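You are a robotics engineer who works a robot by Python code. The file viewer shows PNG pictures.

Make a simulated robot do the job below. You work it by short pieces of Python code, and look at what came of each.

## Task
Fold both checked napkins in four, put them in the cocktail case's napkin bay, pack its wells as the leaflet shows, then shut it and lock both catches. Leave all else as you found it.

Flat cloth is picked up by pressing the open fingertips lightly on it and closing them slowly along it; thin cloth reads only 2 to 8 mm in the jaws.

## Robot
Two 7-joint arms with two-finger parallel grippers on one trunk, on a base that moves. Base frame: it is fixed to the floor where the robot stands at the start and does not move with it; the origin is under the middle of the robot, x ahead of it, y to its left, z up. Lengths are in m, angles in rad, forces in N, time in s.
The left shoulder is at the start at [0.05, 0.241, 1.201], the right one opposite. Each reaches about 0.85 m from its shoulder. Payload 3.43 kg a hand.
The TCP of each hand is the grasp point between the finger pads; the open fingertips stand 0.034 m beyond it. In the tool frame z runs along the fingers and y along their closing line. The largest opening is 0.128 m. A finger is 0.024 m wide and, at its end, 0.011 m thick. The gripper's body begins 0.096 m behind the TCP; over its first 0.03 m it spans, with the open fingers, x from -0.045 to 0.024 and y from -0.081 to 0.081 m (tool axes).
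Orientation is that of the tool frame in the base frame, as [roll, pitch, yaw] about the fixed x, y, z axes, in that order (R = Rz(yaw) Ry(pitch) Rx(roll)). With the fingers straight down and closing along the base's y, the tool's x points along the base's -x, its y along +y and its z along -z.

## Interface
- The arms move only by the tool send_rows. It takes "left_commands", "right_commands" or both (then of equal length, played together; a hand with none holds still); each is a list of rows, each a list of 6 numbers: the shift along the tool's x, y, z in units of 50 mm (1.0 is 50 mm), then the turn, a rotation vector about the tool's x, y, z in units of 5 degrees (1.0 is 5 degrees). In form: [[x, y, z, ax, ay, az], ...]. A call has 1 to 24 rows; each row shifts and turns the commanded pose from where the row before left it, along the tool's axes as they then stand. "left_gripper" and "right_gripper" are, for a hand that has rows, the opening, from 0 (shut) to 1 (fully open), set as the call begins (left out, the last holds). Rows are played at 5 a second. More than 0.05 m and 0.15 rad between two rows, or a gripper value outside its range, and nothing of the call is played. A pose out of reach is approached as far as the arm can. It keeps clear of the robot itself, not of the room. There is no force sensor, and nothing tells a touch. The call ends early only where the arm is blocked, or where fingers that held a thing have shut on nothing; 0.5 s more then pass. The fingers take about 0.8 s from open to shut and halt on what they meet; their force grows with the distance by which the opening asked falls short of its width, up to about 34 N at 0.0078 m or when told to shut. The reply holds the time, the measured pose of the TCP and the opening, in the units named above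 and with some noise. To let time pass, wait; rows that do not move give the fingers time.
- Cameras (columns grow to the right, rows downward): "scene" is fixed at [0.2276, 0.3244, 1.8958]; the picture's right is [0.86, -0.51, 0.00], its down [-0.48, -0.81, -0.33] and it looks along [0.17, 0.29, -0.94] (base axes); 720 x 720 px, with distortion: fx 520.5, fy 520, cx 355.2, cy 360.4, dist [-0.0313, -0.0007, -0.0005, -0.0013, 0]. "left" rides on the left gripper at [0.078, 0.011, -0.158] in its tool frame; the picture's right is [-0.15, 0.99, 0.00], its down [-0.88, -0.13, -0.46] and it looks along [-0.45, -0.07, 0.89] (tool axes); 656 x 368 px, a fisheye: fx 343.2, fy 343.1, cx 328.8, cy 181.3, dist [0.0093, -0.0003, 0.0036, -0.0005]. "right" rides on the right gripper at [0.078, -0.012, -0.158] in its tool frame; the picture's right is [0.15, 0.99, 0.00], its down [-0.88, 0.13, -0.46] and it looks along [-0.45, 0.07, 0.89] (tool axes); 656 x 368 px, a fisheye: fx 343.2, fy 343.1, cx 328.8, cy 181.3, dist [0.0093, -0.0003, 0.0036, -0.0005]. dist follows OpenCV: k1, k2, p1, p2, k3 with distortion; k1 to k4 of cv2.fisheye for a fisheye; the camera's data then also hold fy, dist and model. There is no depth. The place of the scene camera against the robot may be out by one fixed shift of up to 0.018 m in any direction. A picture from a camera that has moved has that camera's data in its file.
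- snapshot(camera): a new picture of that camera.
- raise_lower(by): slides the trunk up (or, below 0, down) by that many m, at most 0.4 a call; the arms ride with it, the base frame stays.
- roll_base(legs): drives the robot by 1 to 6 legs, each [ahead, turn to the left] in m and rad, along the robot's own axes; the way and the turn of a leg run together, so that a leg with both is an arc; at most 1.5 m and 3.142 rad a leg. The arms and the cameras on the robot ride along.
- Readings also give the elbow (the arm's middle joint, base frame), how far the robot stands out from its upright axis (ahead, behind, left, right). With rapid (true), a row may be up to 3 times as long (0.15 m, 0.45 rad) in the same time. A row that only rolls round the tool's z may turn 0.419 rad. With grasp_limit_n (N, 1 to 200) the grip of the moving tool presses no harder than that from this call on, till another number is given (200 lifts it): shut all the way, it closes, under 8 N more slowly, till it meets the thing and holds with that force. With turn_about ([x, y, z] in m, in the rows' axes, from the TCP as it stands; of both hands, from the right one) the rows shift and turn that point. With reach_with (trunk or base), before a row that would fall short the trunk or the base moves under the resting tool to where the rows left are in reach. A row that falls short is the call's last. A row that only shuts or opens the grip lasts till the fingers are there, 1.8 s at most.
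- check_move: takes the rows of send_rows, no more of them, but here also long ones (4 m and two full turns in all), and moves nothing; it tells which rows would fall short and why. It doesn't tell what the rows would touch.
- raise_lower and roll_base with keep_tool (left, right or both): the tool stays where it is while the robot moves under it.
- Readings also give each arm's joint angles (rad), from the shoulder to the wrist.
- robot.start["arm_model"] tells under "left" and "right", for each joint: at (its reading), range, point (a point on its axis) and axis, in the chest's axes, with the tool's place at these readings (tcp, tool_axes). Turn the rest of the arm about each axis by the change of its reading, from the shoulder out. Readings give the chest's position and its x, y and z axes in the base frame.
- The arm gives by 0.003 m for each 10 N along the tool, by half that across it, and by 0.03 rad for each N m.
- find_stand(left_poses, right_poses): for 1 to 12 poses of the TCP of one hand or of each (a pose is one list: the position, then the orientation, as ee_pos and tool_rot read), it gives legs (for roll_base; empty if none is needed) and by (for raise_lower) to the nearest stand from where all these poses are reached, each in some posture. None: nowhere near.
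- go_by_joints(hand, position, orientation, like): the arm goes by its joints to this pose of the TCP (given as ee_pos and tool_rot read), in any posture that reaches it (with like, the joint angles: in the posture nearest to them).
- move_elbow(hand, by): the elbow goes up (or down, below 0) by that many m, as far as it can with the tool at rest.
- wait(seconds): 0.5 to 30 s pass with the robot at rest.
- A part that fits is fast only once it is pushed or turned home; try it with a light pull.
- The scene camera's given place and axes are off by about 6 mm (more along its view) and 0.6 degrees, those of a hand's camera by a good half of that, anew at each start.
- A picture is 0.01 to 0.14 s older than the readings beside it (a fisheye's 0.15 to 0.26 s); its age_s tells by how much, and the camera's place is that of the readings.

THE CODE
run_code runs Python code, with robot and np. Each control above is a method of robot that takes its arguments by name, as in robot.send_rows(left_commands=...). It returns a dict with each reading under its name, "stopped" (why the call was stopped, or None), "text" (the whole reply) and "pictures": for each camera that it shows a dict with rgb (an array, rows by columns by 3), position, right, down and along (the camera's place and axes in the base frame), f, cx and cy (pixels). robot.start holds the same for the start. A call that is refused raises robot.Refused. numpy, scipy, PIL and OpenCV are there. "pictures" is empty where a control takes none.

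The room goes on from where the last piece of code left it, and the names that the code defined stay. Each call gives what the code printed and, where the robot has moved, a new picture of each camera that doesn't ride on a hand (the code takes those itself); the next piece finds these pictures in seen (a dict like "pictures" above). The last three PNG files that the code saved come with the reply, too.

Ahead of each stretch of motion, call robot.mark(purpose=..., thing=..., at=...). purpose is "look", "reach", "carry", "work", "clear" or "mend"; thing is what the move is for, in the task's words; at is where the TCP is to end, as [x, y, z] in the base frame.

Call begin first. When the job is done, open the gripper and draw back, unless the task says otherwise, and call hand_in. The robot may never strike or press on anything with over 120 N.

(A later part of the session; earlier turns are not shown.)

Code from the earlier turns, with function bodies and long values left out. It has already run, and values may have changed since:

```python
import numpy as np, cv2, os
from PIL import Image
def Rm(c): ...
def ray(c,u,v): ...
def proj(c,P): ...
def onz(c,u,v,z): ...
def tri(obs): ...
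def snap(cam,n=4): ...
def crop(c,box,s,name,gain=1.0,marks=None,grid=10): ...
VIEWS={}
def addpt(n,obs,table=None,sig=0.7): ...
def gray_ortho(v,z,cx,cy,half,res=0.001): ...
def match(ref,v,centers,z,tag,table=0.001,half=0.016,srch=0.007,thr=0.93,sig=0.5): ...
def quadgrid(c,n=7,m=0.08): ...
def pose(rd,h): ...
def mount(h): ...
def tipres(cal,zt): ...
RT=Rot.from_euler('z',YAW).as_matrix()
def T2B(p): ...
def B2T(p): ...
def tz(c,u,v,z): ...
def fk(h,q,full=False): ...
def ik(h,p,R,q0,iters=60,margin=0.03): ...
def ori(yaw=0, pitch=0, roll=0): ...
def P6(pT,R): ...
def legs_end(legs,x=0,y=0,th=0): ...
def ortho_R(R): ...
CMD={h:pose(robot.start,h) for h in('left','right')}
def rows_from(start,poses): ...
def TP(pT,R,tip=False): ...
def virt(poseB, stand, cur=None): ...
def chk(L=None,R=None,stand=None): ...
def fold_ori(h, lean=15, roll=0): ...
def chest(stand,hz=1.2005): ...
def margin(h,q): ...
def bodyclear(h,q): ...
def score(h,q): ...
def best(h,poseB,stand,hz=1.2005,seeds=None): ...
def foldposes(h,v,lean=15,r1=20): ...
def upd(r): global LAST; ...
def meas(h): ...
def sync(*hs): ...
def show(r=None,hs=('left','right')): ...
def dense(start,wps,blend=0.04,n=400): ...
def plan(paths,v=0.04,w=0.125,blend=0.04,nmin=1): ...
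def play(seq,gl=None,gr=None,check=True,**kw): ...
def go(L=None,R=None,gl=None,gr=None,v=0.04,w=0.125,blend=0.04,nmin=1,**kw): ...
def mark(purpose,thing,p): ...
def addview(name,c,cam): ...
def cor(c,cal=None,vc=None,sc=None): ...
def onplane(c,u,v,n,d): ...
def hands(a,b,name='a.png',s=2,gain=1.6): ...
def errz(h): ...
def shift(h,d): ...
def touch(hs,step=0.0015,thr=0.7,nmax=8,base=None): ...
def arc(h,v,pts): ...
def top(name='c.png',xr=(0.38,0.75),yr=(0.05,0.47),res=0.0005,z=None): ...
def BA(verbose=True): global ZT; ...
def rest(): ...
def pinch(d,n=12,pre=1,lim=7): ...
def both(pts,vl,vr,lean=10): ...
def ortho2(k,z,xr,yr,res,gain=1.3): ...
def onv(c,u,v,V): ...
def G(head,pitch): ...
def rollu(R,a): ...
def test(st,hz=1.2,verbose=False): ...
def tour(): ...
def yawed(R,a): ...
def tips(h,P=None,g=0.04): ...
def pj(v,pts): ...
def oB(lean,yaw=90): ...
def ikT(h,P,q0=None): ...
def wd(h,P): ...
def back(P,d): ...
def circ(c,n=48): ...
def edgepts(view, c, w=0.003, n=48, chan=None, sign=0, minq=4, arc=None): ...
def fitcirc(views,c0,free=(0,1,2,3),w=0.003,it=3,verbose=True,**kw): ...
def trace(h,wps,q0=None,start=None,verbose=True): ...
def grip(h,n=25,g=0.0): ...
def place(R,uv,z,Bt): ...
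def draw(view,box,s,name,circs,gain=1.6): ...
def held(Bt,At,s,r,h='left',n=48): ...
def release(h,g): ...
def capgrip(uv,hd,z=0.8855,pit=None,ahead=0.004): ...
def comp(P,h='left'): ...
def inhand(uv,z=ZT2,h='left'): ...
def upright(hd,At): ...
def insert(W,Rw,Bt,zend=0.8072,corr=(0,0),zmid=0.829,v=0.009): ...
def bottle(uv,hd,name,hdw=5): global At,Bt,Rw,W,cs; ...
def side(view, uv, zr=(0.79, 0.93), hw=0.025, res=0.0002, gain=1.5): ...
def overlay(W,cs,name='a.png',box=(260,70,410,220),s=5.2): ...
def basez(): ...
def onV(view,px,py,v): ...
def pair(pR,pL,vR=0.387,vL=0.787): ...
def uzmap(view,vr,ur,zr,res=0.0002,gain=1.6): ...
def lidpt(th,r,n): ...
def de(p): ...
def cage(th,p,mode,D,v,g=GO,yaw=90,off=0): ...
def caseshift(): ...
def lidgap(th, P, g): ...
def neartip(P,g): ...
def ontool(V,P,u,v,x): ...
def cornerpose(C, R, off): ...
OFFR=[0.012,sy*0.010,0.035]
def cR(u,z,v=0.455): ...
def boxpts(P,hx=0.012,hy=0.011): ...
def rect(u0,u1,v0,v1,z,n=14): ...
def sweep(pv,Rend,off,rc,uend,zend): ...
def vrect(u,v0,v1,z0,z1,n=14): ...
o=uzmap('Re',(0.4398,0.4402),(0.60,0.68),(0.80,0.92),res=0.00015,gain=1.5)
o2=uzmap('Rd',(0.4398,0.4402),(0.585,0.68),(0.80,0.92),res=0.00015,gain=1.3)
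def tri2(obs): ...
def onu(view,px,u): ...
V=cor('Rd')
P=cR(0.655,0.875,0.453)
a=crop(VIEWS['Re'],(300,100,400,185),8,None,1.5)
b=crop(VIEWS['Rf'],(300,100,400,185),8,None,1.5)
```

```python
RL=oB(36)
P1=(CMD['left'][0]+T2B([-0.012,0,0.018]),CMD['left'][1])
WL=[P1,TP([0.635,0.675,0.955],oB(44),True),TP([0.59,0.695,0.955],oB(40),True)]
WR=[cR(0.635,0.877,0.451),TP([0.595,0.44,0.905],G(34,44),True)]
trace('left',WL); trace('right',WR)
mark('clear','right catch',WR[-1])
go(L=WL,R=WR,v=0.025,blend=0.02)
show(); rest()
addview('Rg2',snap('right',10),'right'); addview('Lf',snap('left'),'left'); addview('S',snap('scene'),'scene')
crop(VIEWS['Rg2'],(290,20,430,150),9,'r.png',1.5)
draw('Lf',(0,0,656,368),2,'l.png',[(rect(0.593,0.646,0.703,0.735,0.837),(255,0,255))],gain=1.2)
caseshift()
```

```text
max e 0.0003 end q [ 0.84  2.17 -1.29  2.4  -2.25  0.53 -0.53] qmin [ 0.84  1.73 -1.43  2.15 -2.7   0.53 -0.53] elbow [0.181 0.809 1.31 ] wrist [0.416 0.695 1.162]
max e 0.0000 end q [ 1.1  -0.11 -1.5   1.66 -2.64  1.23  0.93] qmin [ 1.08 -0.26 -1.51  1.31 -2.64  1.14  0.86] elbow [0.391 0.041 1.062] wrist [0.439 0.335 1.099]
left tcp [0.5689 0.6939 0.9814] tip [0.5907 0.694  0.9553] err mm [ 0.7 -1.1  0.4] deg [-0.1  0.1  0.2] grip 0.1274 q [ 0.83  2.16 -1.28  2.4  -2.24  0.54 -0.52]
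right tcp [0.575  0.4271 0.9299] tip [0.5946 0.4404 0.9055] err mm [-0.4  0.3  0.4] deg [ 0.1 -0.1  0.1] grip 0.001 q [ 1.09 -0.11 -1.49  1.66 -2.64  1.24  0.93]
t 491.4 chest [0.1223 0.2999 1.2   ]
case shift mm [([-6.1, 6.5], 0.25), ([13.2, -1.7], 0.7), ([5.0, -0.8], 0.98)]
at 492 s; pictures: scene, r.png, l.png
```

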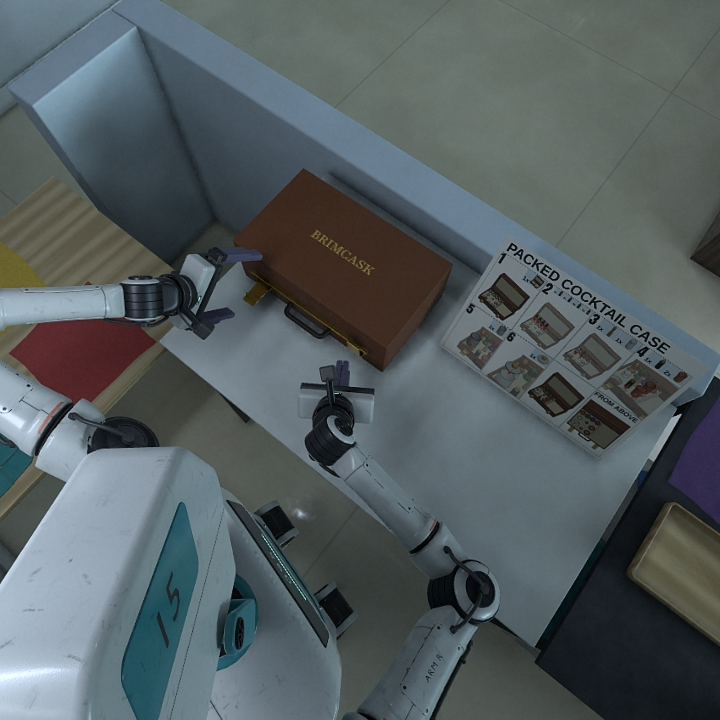

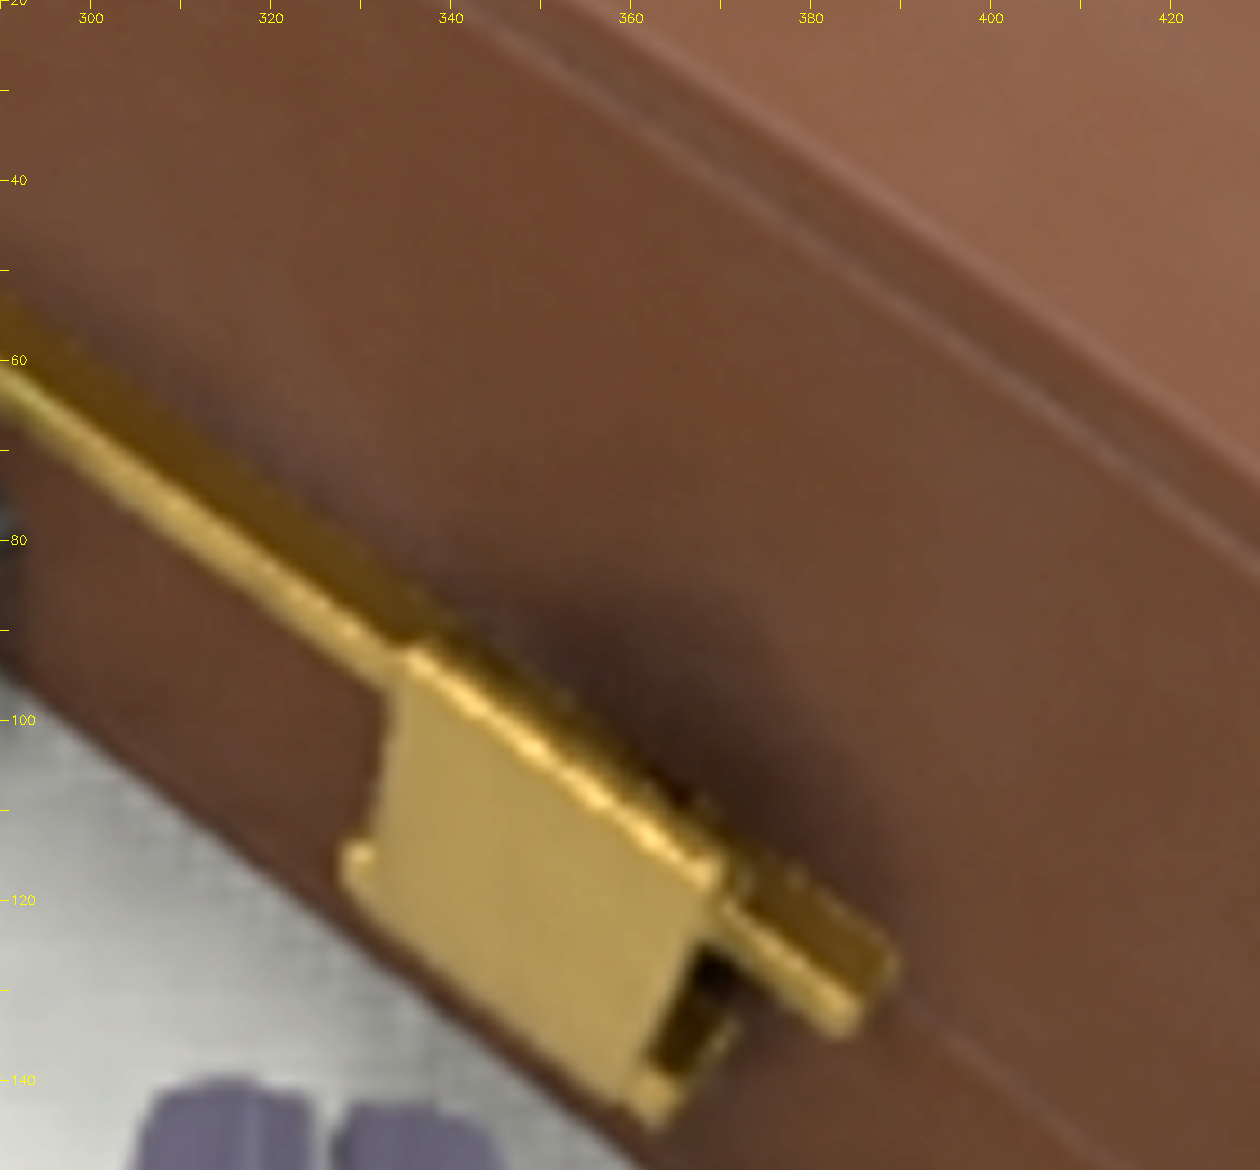

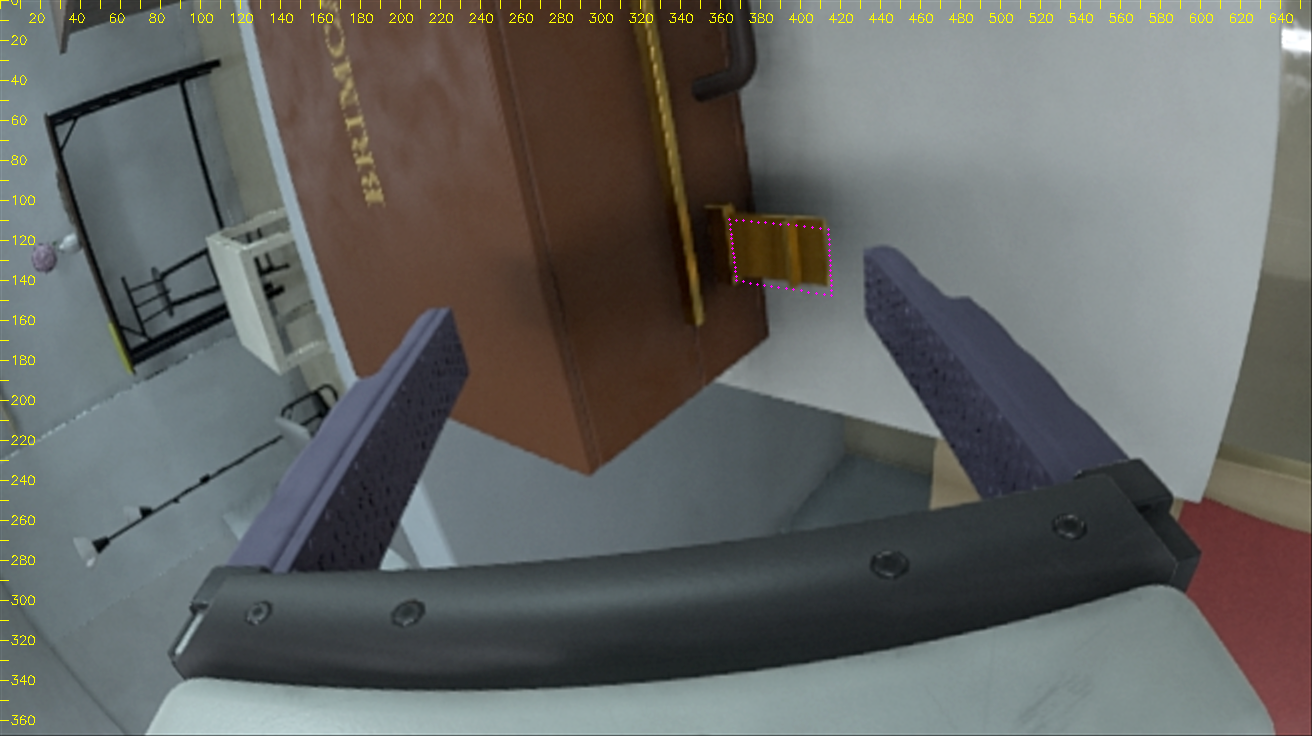

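```python
for nm,a,b in [('flap top R',(361.7,150.6),(368,117.3)),('flap top L',(317.7,120),(335.7,93.5)),('lip top front',(381.3,162.5),(384.3,132)),('block top front R',(356,168.5),(363,141.5)),('block top front L',(313.3,137.5),(329.8,115))]:
    print(nm,tri2([('Rf',a),('Rg2',b)]))
crop(VIEWS['Lf'],(335,85,435,170),10,'l.png',1.6)
V=cor('Lf')
for z in(0.834,0.838): print(z,tz(V,413,110,z).round(4),tz(V,414.5,143,z).round(4),tz(V,367,107,z).round(4))
```

```text
flap top R (array([0.648 , 0.4397, 0.8881]), [0.75, 0.75])
flap top L (array([0.6489, 0.4709, 0.8837]), [0.32, 0.32])
lip top front (array([0.6561, 0.4259, 0.8713]), [0.26, 0.26])
block top front R (array([0.6523, 0.4366, 0.8418]), [0.32, 0.32])
block top front L (array([0.6519, 0.4736, 0.8414]), [0.09, 0.09])
0.834 [0.5953 0.7001 0.834 ] [0.5956 0.7319 0.834 ] [0.645  0.7013 0.834 ]
0.838 [0.5932 0.6988 0.838 ] [0.5935 0.7301 0.838 ] [0.6421 0.6999 0.838 ]
at 492 s; pictures: l.png
```

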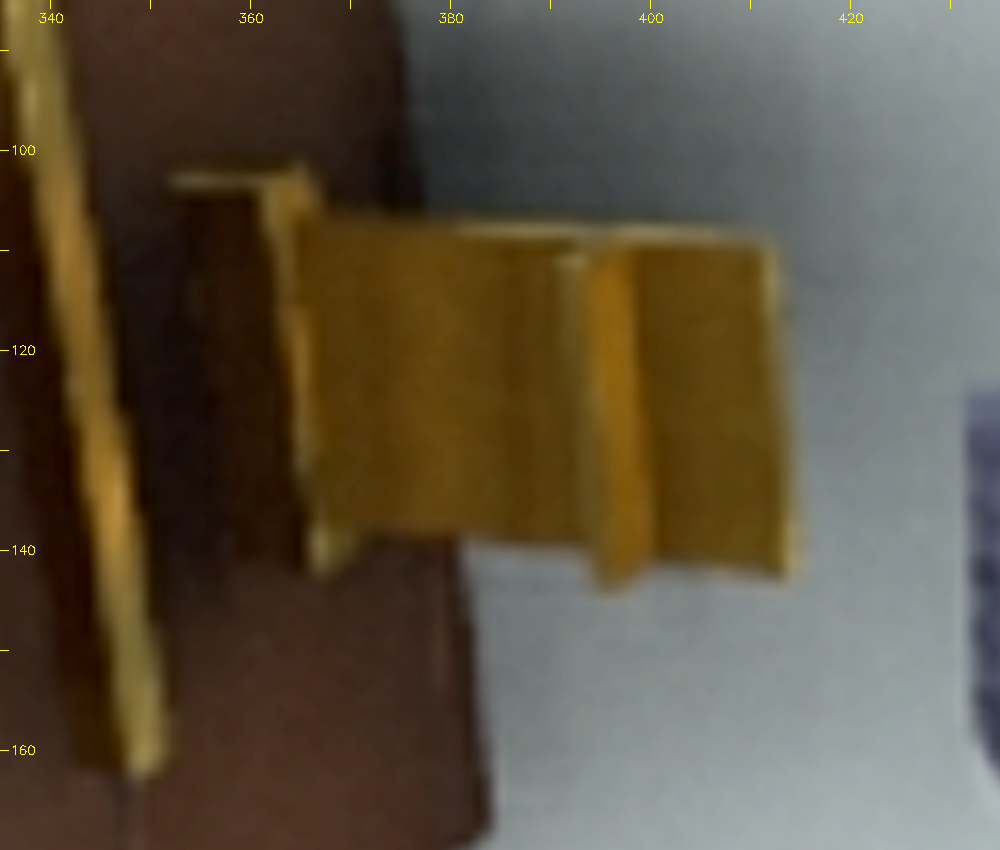

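```python
RL=oB(36)
print([B2T(RL[:,k]).round(2) for k in range(3)])
sy=1 if B2T(RL[:,1])[0]>0 else -1
OFFL=[0,sy*0.0105,0.0345]
def cL(u,z,v=0.715): return cornerpose([u,v,z],RL,OFFL)
preL=cL(0.583,0.823)
print(boxpts(preL).round(4))
WL=[TP([0.565,0.712,0.90],RL,True),TP([0.565,0.715,0.845],RL,True),preL]
RS=G(47,55)
WR=[TP([0.62,0.45,0.985],G(42,50),True),TP([0.70,0.515,0.995],RS,True),TP([0.705,0.52,0.963],RS,True)]
trace('left',WL); trace('right',WR+[TP([0.705,0.52,0.945],RS,True)])
print(chk(WL,WR)['text'][:300])
mark('reach','left catch',preL)
go(L=WL,R=WR,gl=0.0,v=0.02,blend=0.03)
show(); rest()
addview('Lg2',snap('left',8),'left'); addview('Rh',snap('right'),'right'); addview('S',snap('scene'),'scene')
draw('Lg2',(200,40,440,260),4,'l.png',[(rect(0.594,0.644,0.699,0.731,0.837),(255,0,255)),(boxpts(meas('left'))@RT.T,(0,255,0))],gain=1.4)
Image.fromarray(VIEWS['Rh']['rgb']).resize((1312,736)).save('r.png')
```

```text
[array([-0., -1., -0.]), array([-0.81,  0.  , -0.59]), array([ 0.59,  0.  , -0.81])]
[[0.5665 0.703  0.8091]
 [0.5843 0.703  0.8221]
 [0.5665 0.727  0.8091]
 [0.5843 0.727  0.8221]]
max e 0.0001 end q [ 1.04  1.91 -1.84  2.19 -2.79  0.47 -0.23] qmin [ 0.83  1.91 -1.84  2.19 -2.79  0.47 -0.53] elbow [0.226 0.831 1.238] wrist [0.416 0.715 1.036]
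max e 0.0002 end q [ 1.18 -0.31 -1.41  1.07 -2.38  0.71  0.43] qmin [ 1.09 -0.31 -1.49  1.07 -2.64  0.71  0.43] elbow [0.401 0.1   1.092] wrist [0.554 0.358 1.1  ]
every row is in reach
left tcp [0.5546 0.7135 0.8452] tip [0.5745 0.7134 0.8177] err mm [ 0.4 -1.5  0.5] deg [-0.3  0.1  0.1] grip 0.0 q [ 1.03  1.91 -1.83  2.19 -2.78  0.48 -0.23]
right tcp [0.6859 0.4997 0.9834] tip [0.7049 0.52   0.964 ] err mm [-0.1  0.1  0.9] deg [-0.  -0.3 -0. ] grip 0.001 q [ 1.28 -0.3  -1.49  1.1  -2.31  0.7   0.51]
t 495.1 chest [0.1222 0.2998 1.1995]
at 496 s; pictures: scene, l.png, r.png
```

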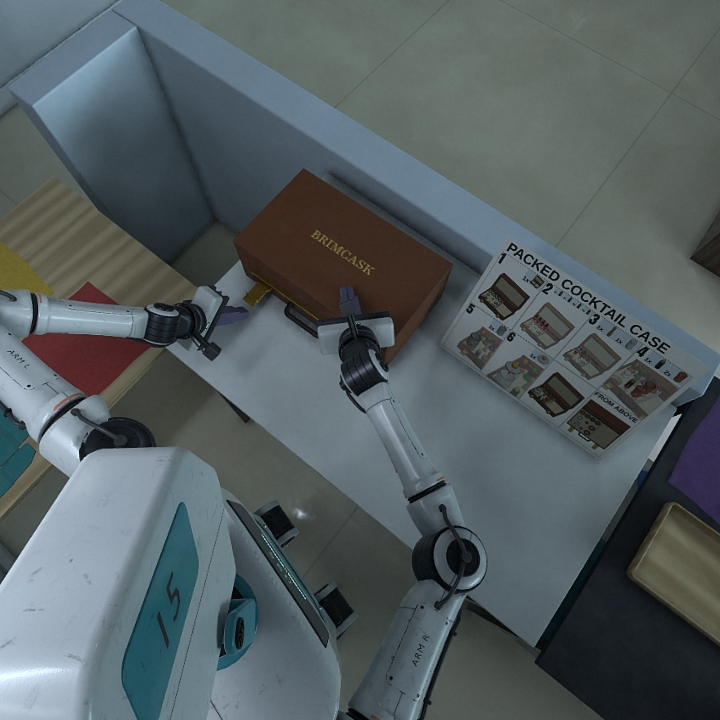

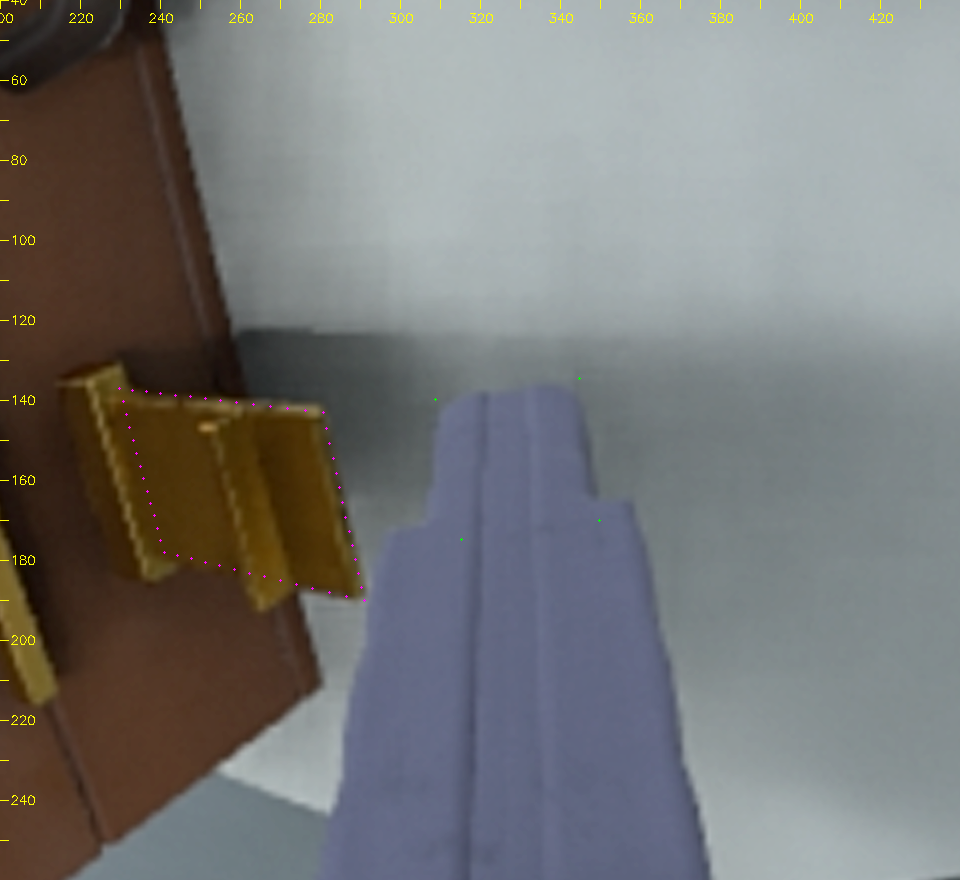

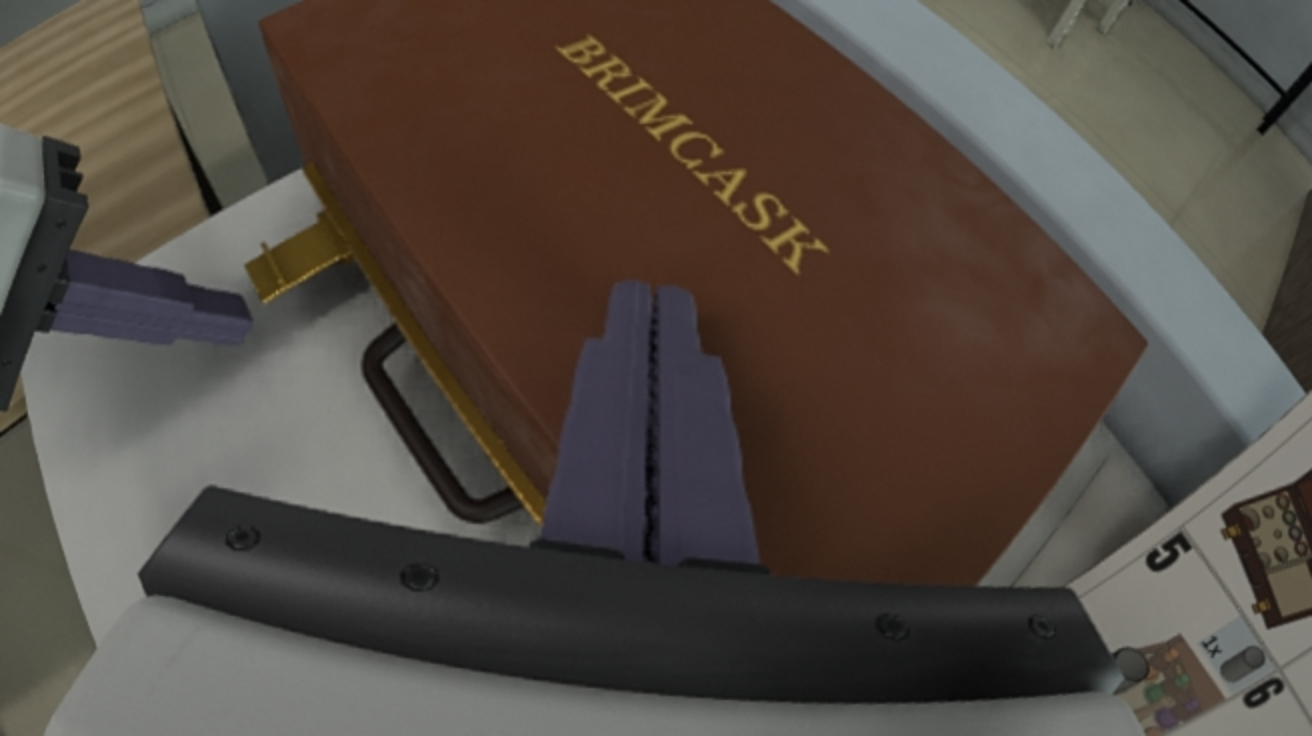

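```python
pts=sweep(np.array([0.644,0.837]),0.050,np.array([0.007,-0.0105]),0.040,0.646,0.8775)[:6]+[np.array([0.6315,0.875])]
print(np.array(pts).round(4))
WL=[cL(u,z) for u,z in pts]
RP=TP([0.705,0.52,0.945],RS,True)
mark('work','left catch',WL[-1])
go(L=WL,R=RP,v=0.009,blend=0.006)
def catchview(k):
    show(); rest()
    print('corner',B2T(meas('left')[0]+meas('left')[1]@OFFL).round(4))
    addview('Lc'+k,snap('left',10),'left'); addview('Rc'+k,snap('right',10),'right'); addview('S',snap('scene'),'scene')
    a=crop(VIEWS['Lc'+k],(260,95,360,205),8,None,1.6); b=crop(VIEWS['Rc'+k],(125,75,205,163),10,None,2.0)
    Image.fromarray(np.hstack([a,b])).save('l.png'); caseshift()
catchview('A')
```

```text
[[0.598  0.8255]
 [0.6021 0.8369]
 [0.6053 0.8468]
 [0.6105 0.8559]
 [0.6175 0.8637]
 [0.6248 0.8721]
 [0.6315 0.875 ]]
left tcp [0.6033 0.7143 0.8973] tip [0.6233 0.7142 0.8698] err mm [ 0.5 -0.7  0.6] deg [-0.2 -0.   0.1] grip 0.0 q [ 0.92  1.89 -1.49  2.14 -2.34  0.54 -0.56]
right tcp [0.6849 0.5019 0.9788] tip [0.7043 0.5228 0.9603] err mm [-1.2  2.2 14.3] deg [ 1.3 -1.5  0.3] grip 0.001 q [ 1.29 -0.29 -1.55  1.1  -2.33  0.63  0.57]
t 498.9 chest [0.1206 0.2992 1.201 ]
corner [0.6321 0.7142 0.8756]
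case shift mm [([19.4, 12.0], 0.57), ([-4.3, 22.9], 0.03), ([25.7, 11.8], 0.78)]
at 499 s; pictures: scene, l.png
```

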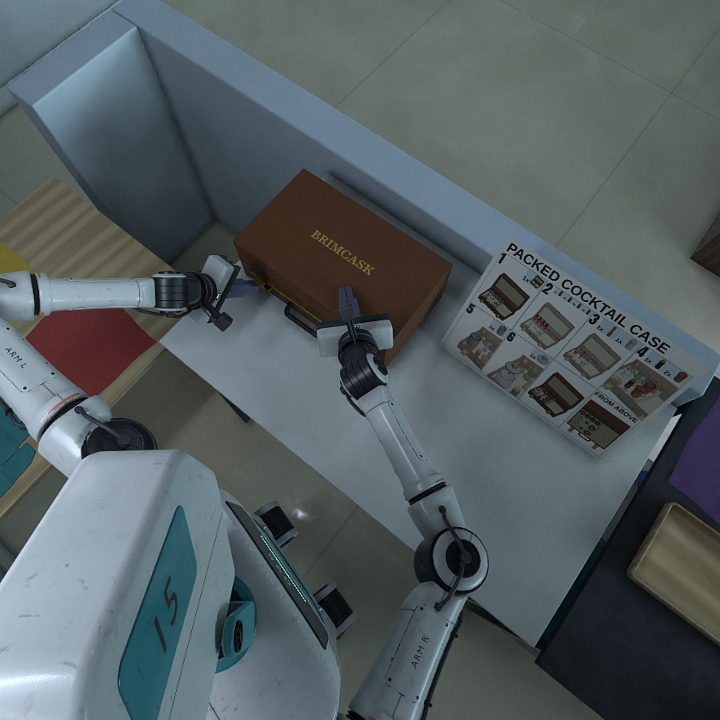

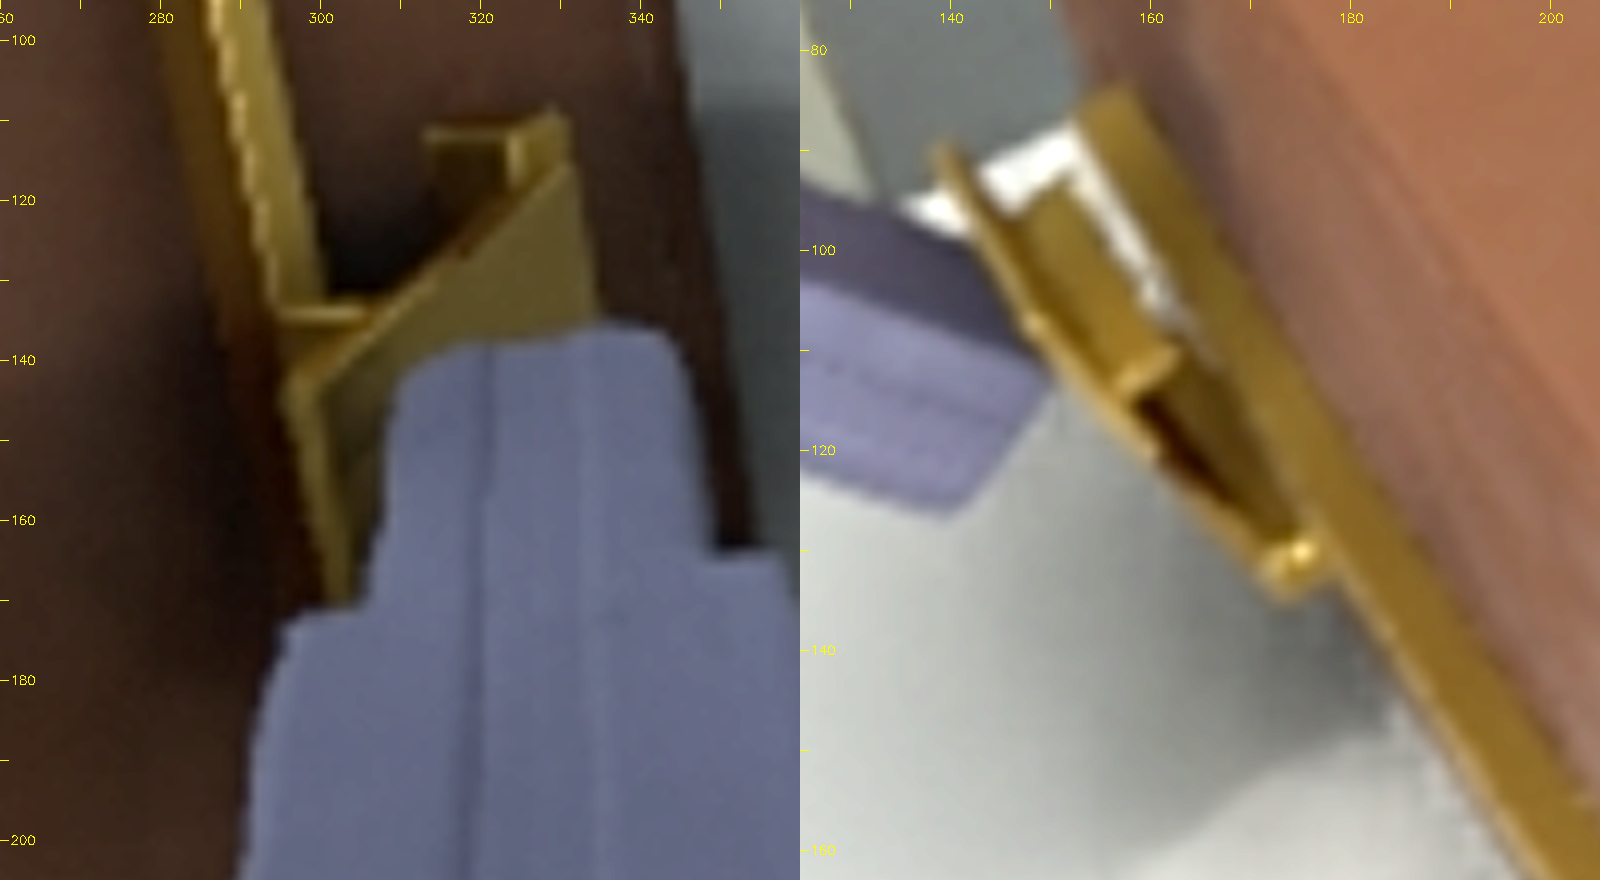

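```python
def flapside(k,vr=0.699):
    return uzmap('Lc'+k,(vr-0.0001,vr+0.0001),(0.62,0.67),(0.82,0.90),res=0.0001,gain=1.8)
P=cL(0.639,0.877); mark('work','left catch',cL(0.646,0.8775))
go(L=P,v=0.004)
catchview('B')
Image.fromarray(np.hstack([flapside('A'),flapside('B')])).save('m.png')
```

```text
left tcp [0.6101 0.7139 0.8987] tip [0.63   0.7138 0.8712] err mm [-0.2 -1.1 -0. ] deg [-0.2  0.1  0.1] grip 0.0 q [ 0.92  1.87 -1.47  2.13 -2.31  0.55 -0.58]
right tcp [0.6848 0.5019 0.9789] tip [0.7041 0.5229 0.9604] err mm [-1.2  2.3 14.4] deg [ 1.3 -1.5  0.4] grip 0.001 q [ 1.29 -0.29 -1.55  1.1  -2.33  0.63  0.57]
t 500.1 chest [0.1204 0.2993 1.201 ]
corner [0.6391 0.7139 0.8769]
case shift mm [([21.0, 13.6], 0.57), ([8.8, 18.1], -0.02), ([25.7, 11.8], 0.79)]
at 501 s; pictures: scene, l.png, m.png
```

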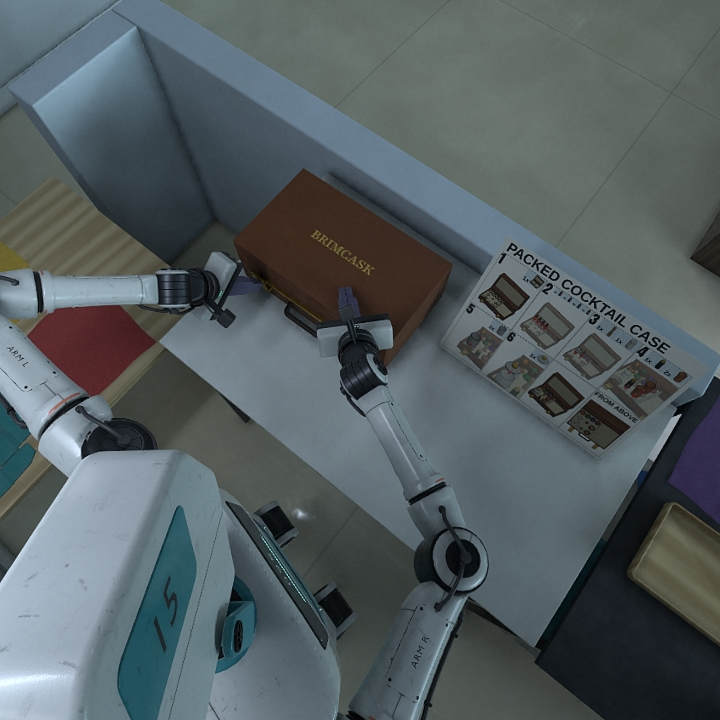

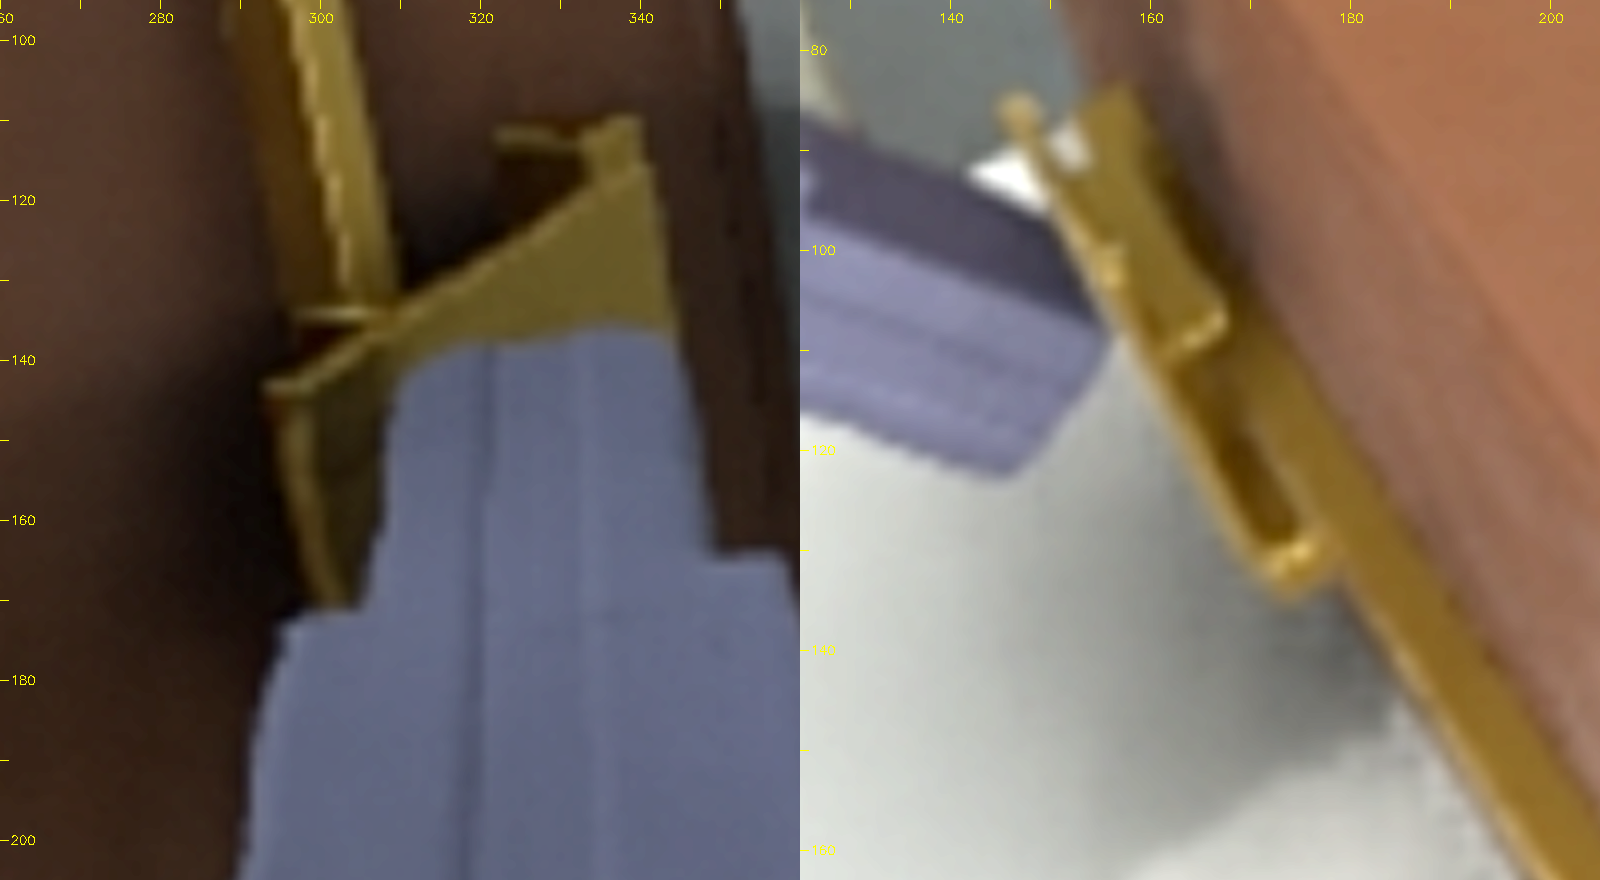

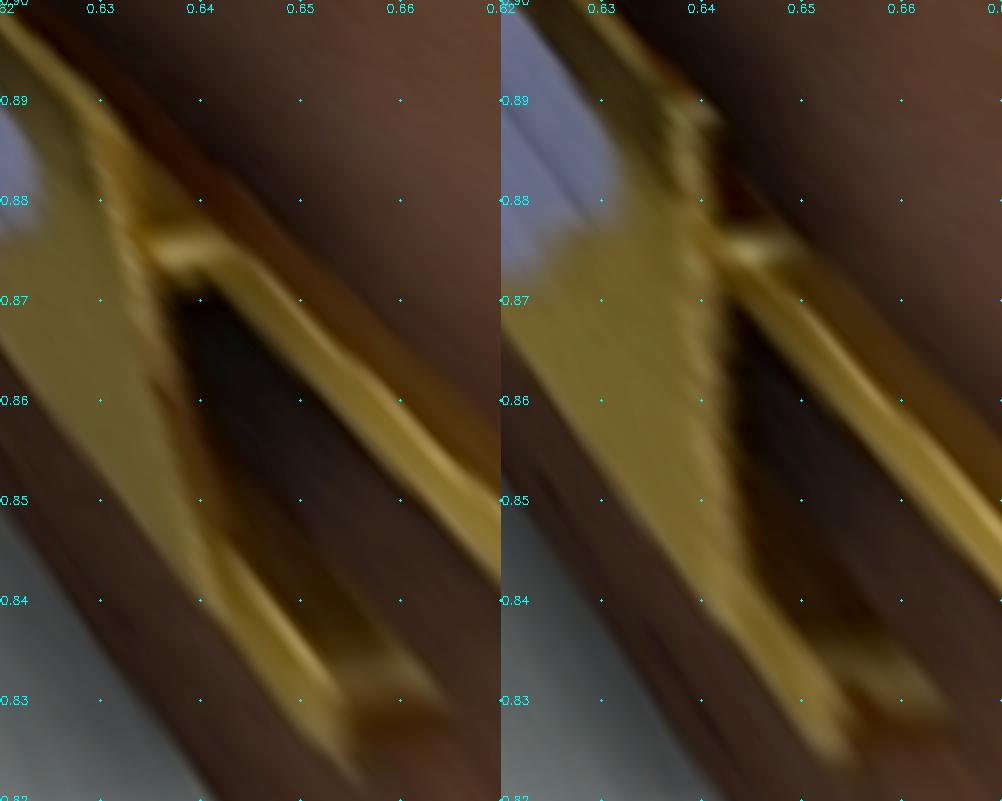

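```python
P=cL(0.6445,0.8775)
go(L=P,v=0.003)
catchview('C')
Image.fromarray(np.hstack([flapside('B'),flapside('C')])).save('m.png')
```

```text
left tcp [0.6118 0.7139 0.899 ] tip [0.6315 0.7138 0.8713] err mm [-4.  -1.1 -0.2] deg [-0.3  0.6  0.1] grip 0.0 q [ 0.91  1.86 -1.45  2.12 -2.27  0.56 -0.61]
right tcp [0.6844 0.5017 0.9789] tip [0.7038 0.5226 0.9604] err mm [-1.6  2.1 14.4] deg [ 1.3 -1.6  0.3] grip 0.001 q [ 1.29 -0.29 -1.55  1.1  -2.33  0.63  0.57]
t 501.4 chest [0.1199 0.2992 1.201 ]
corner [0.6404 0.7139 0.8771]
case shift mm [([19.7, 13.0], 0.58), ([13.5, 16.3], 0.05), ([25.7, 11.8], 0.79)]
at 502 s; pictures: scene, l.png, m.png
```

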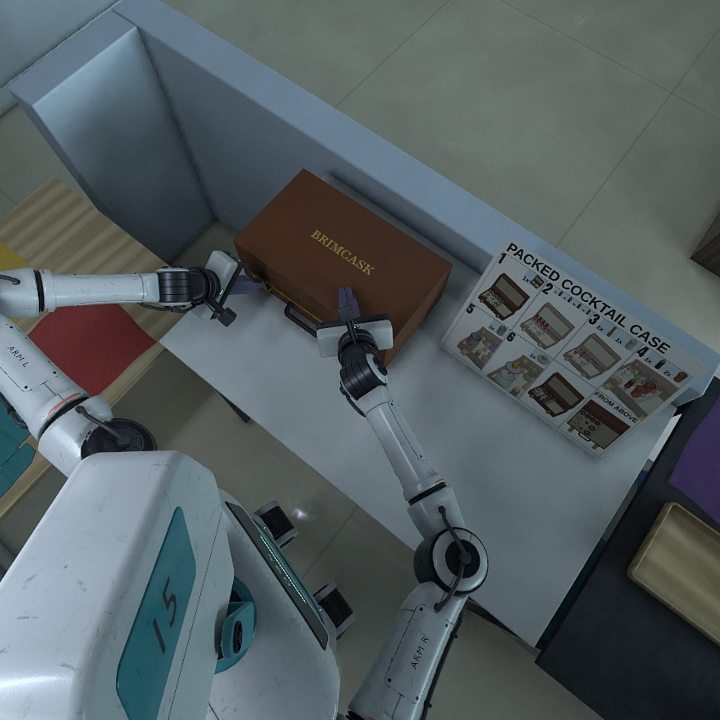

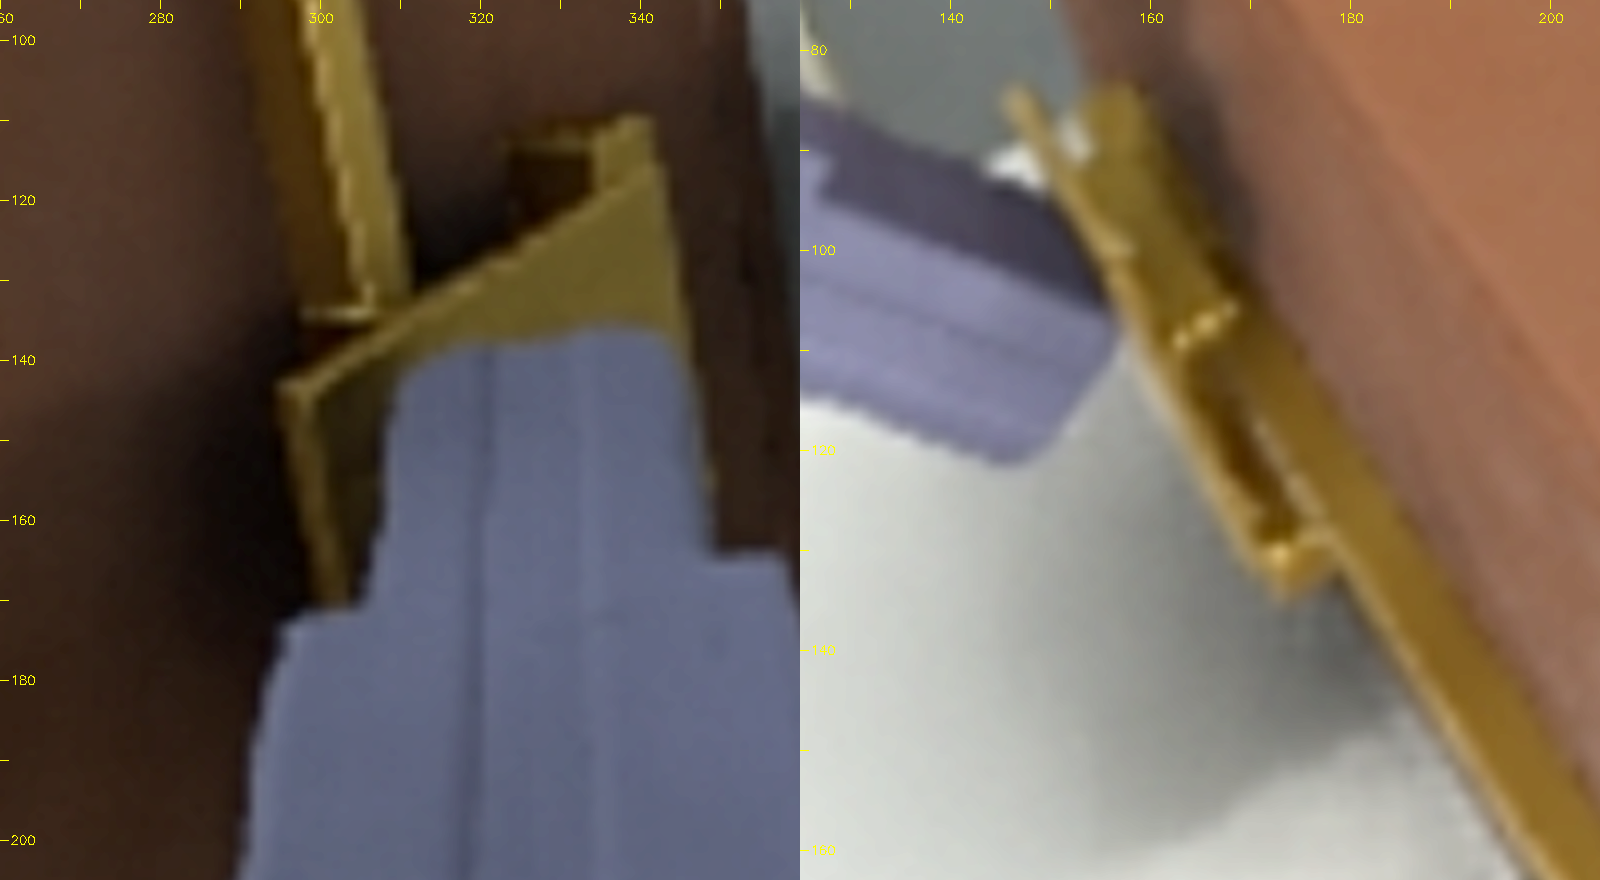

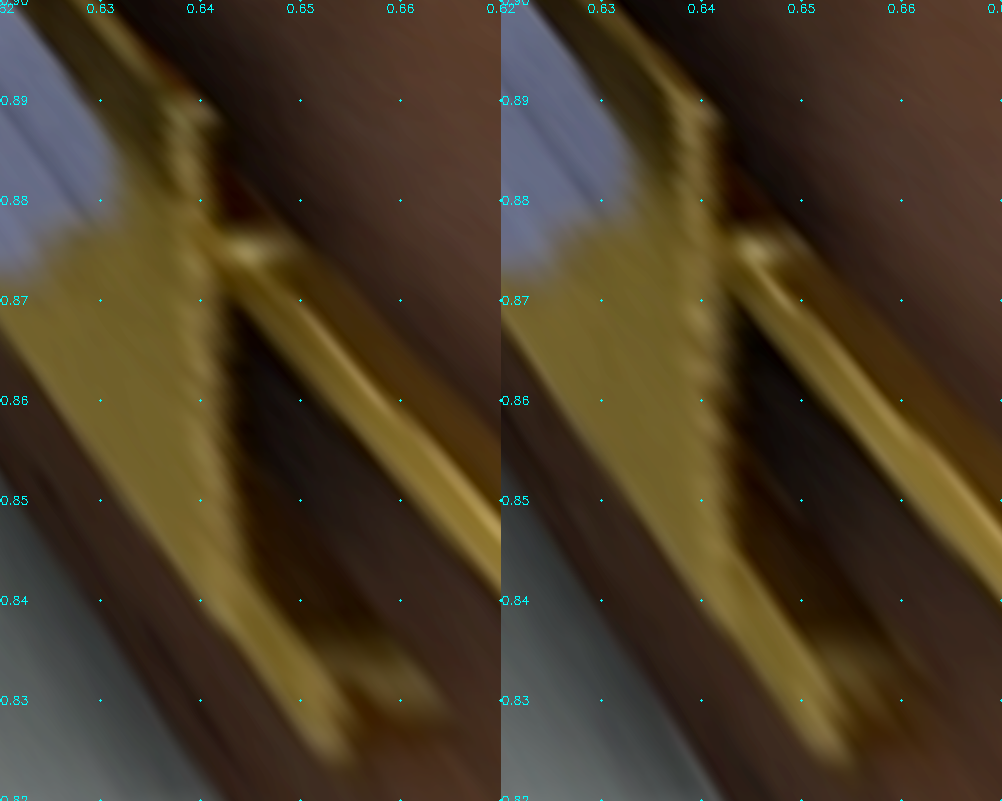

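```python
def seg(a,b,n=25): a=np.array(a);b=np.array(b); return (a+np.linspace(0,1,n)[:,None]*(b-a))@RT.T
def edgefit(view,a,b,w=2.5,n=40,sign=None):
    V=cor(view); img=cv2.GaussianBlur(V['rgb'].astype(np.float32),(0,0),0.6); g=img@np.array([0.4,0.5,0.1],np.float32)
    a=np.array(a,float);b=np.array(b,float); t=(b-a)/np.linalg.norm(b-a); nn=np.array([-t[1],t[0]]); s=np.arange(-w,w+1e-6,0.05); P=[]
    for f in np.linspace(0,1,n):
        q=(a+f*(b-a))+s[:,None]*nn
        from scipy.ndimage import map_coordinates
        pr=map_coordinates(g,[q[:,1],q[:,0]],order=3); dg=np.gradient(pr); dg=np.abs(dg) if sign is None else dg*sign
        P.append(q[dg.argmax()])
    D=np.array([B2T(ray(V,*p)) for p in P]); nrm=np.linalg.svd(D)[2][-1]
    return nrm,np.std(D@nrm)*343
def tilt(view,a,b,yaw=1.8,**k):
    n,r=edgefit(view,a,b,**k); uu=np.array([np.cos(np.radians(yaw)),np.sin(np.radians(yaw)),0])
    return round(float(np.degrees(np.arctan(n[2]/(n@uu)))),2),round(float(r),2)   # >0: top leans toward the robot
print('flap inner edge L cam',tilt('LcC',(313,131),(333,120)))
print('flap outer edge R cam',tilt('RcC',(159.5,113),(169.5,131)))
Image.fromarray(VIEWS['LcC']['rgb']).resize((1312,736)).save('l.png')
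crop(VIEWS['RcC'],(110,0,260,180),6,'r.png',2.0)
crop(VIEWS['Lg2'],(140,150,320,330),5,'m.png',1.8)
```

```text
flap inner edge L cam (0.65, 0.24)
flap outer edge R cam (5.79, 0.5)
at 502 s; pictures: l.png, r.png, m.png
```

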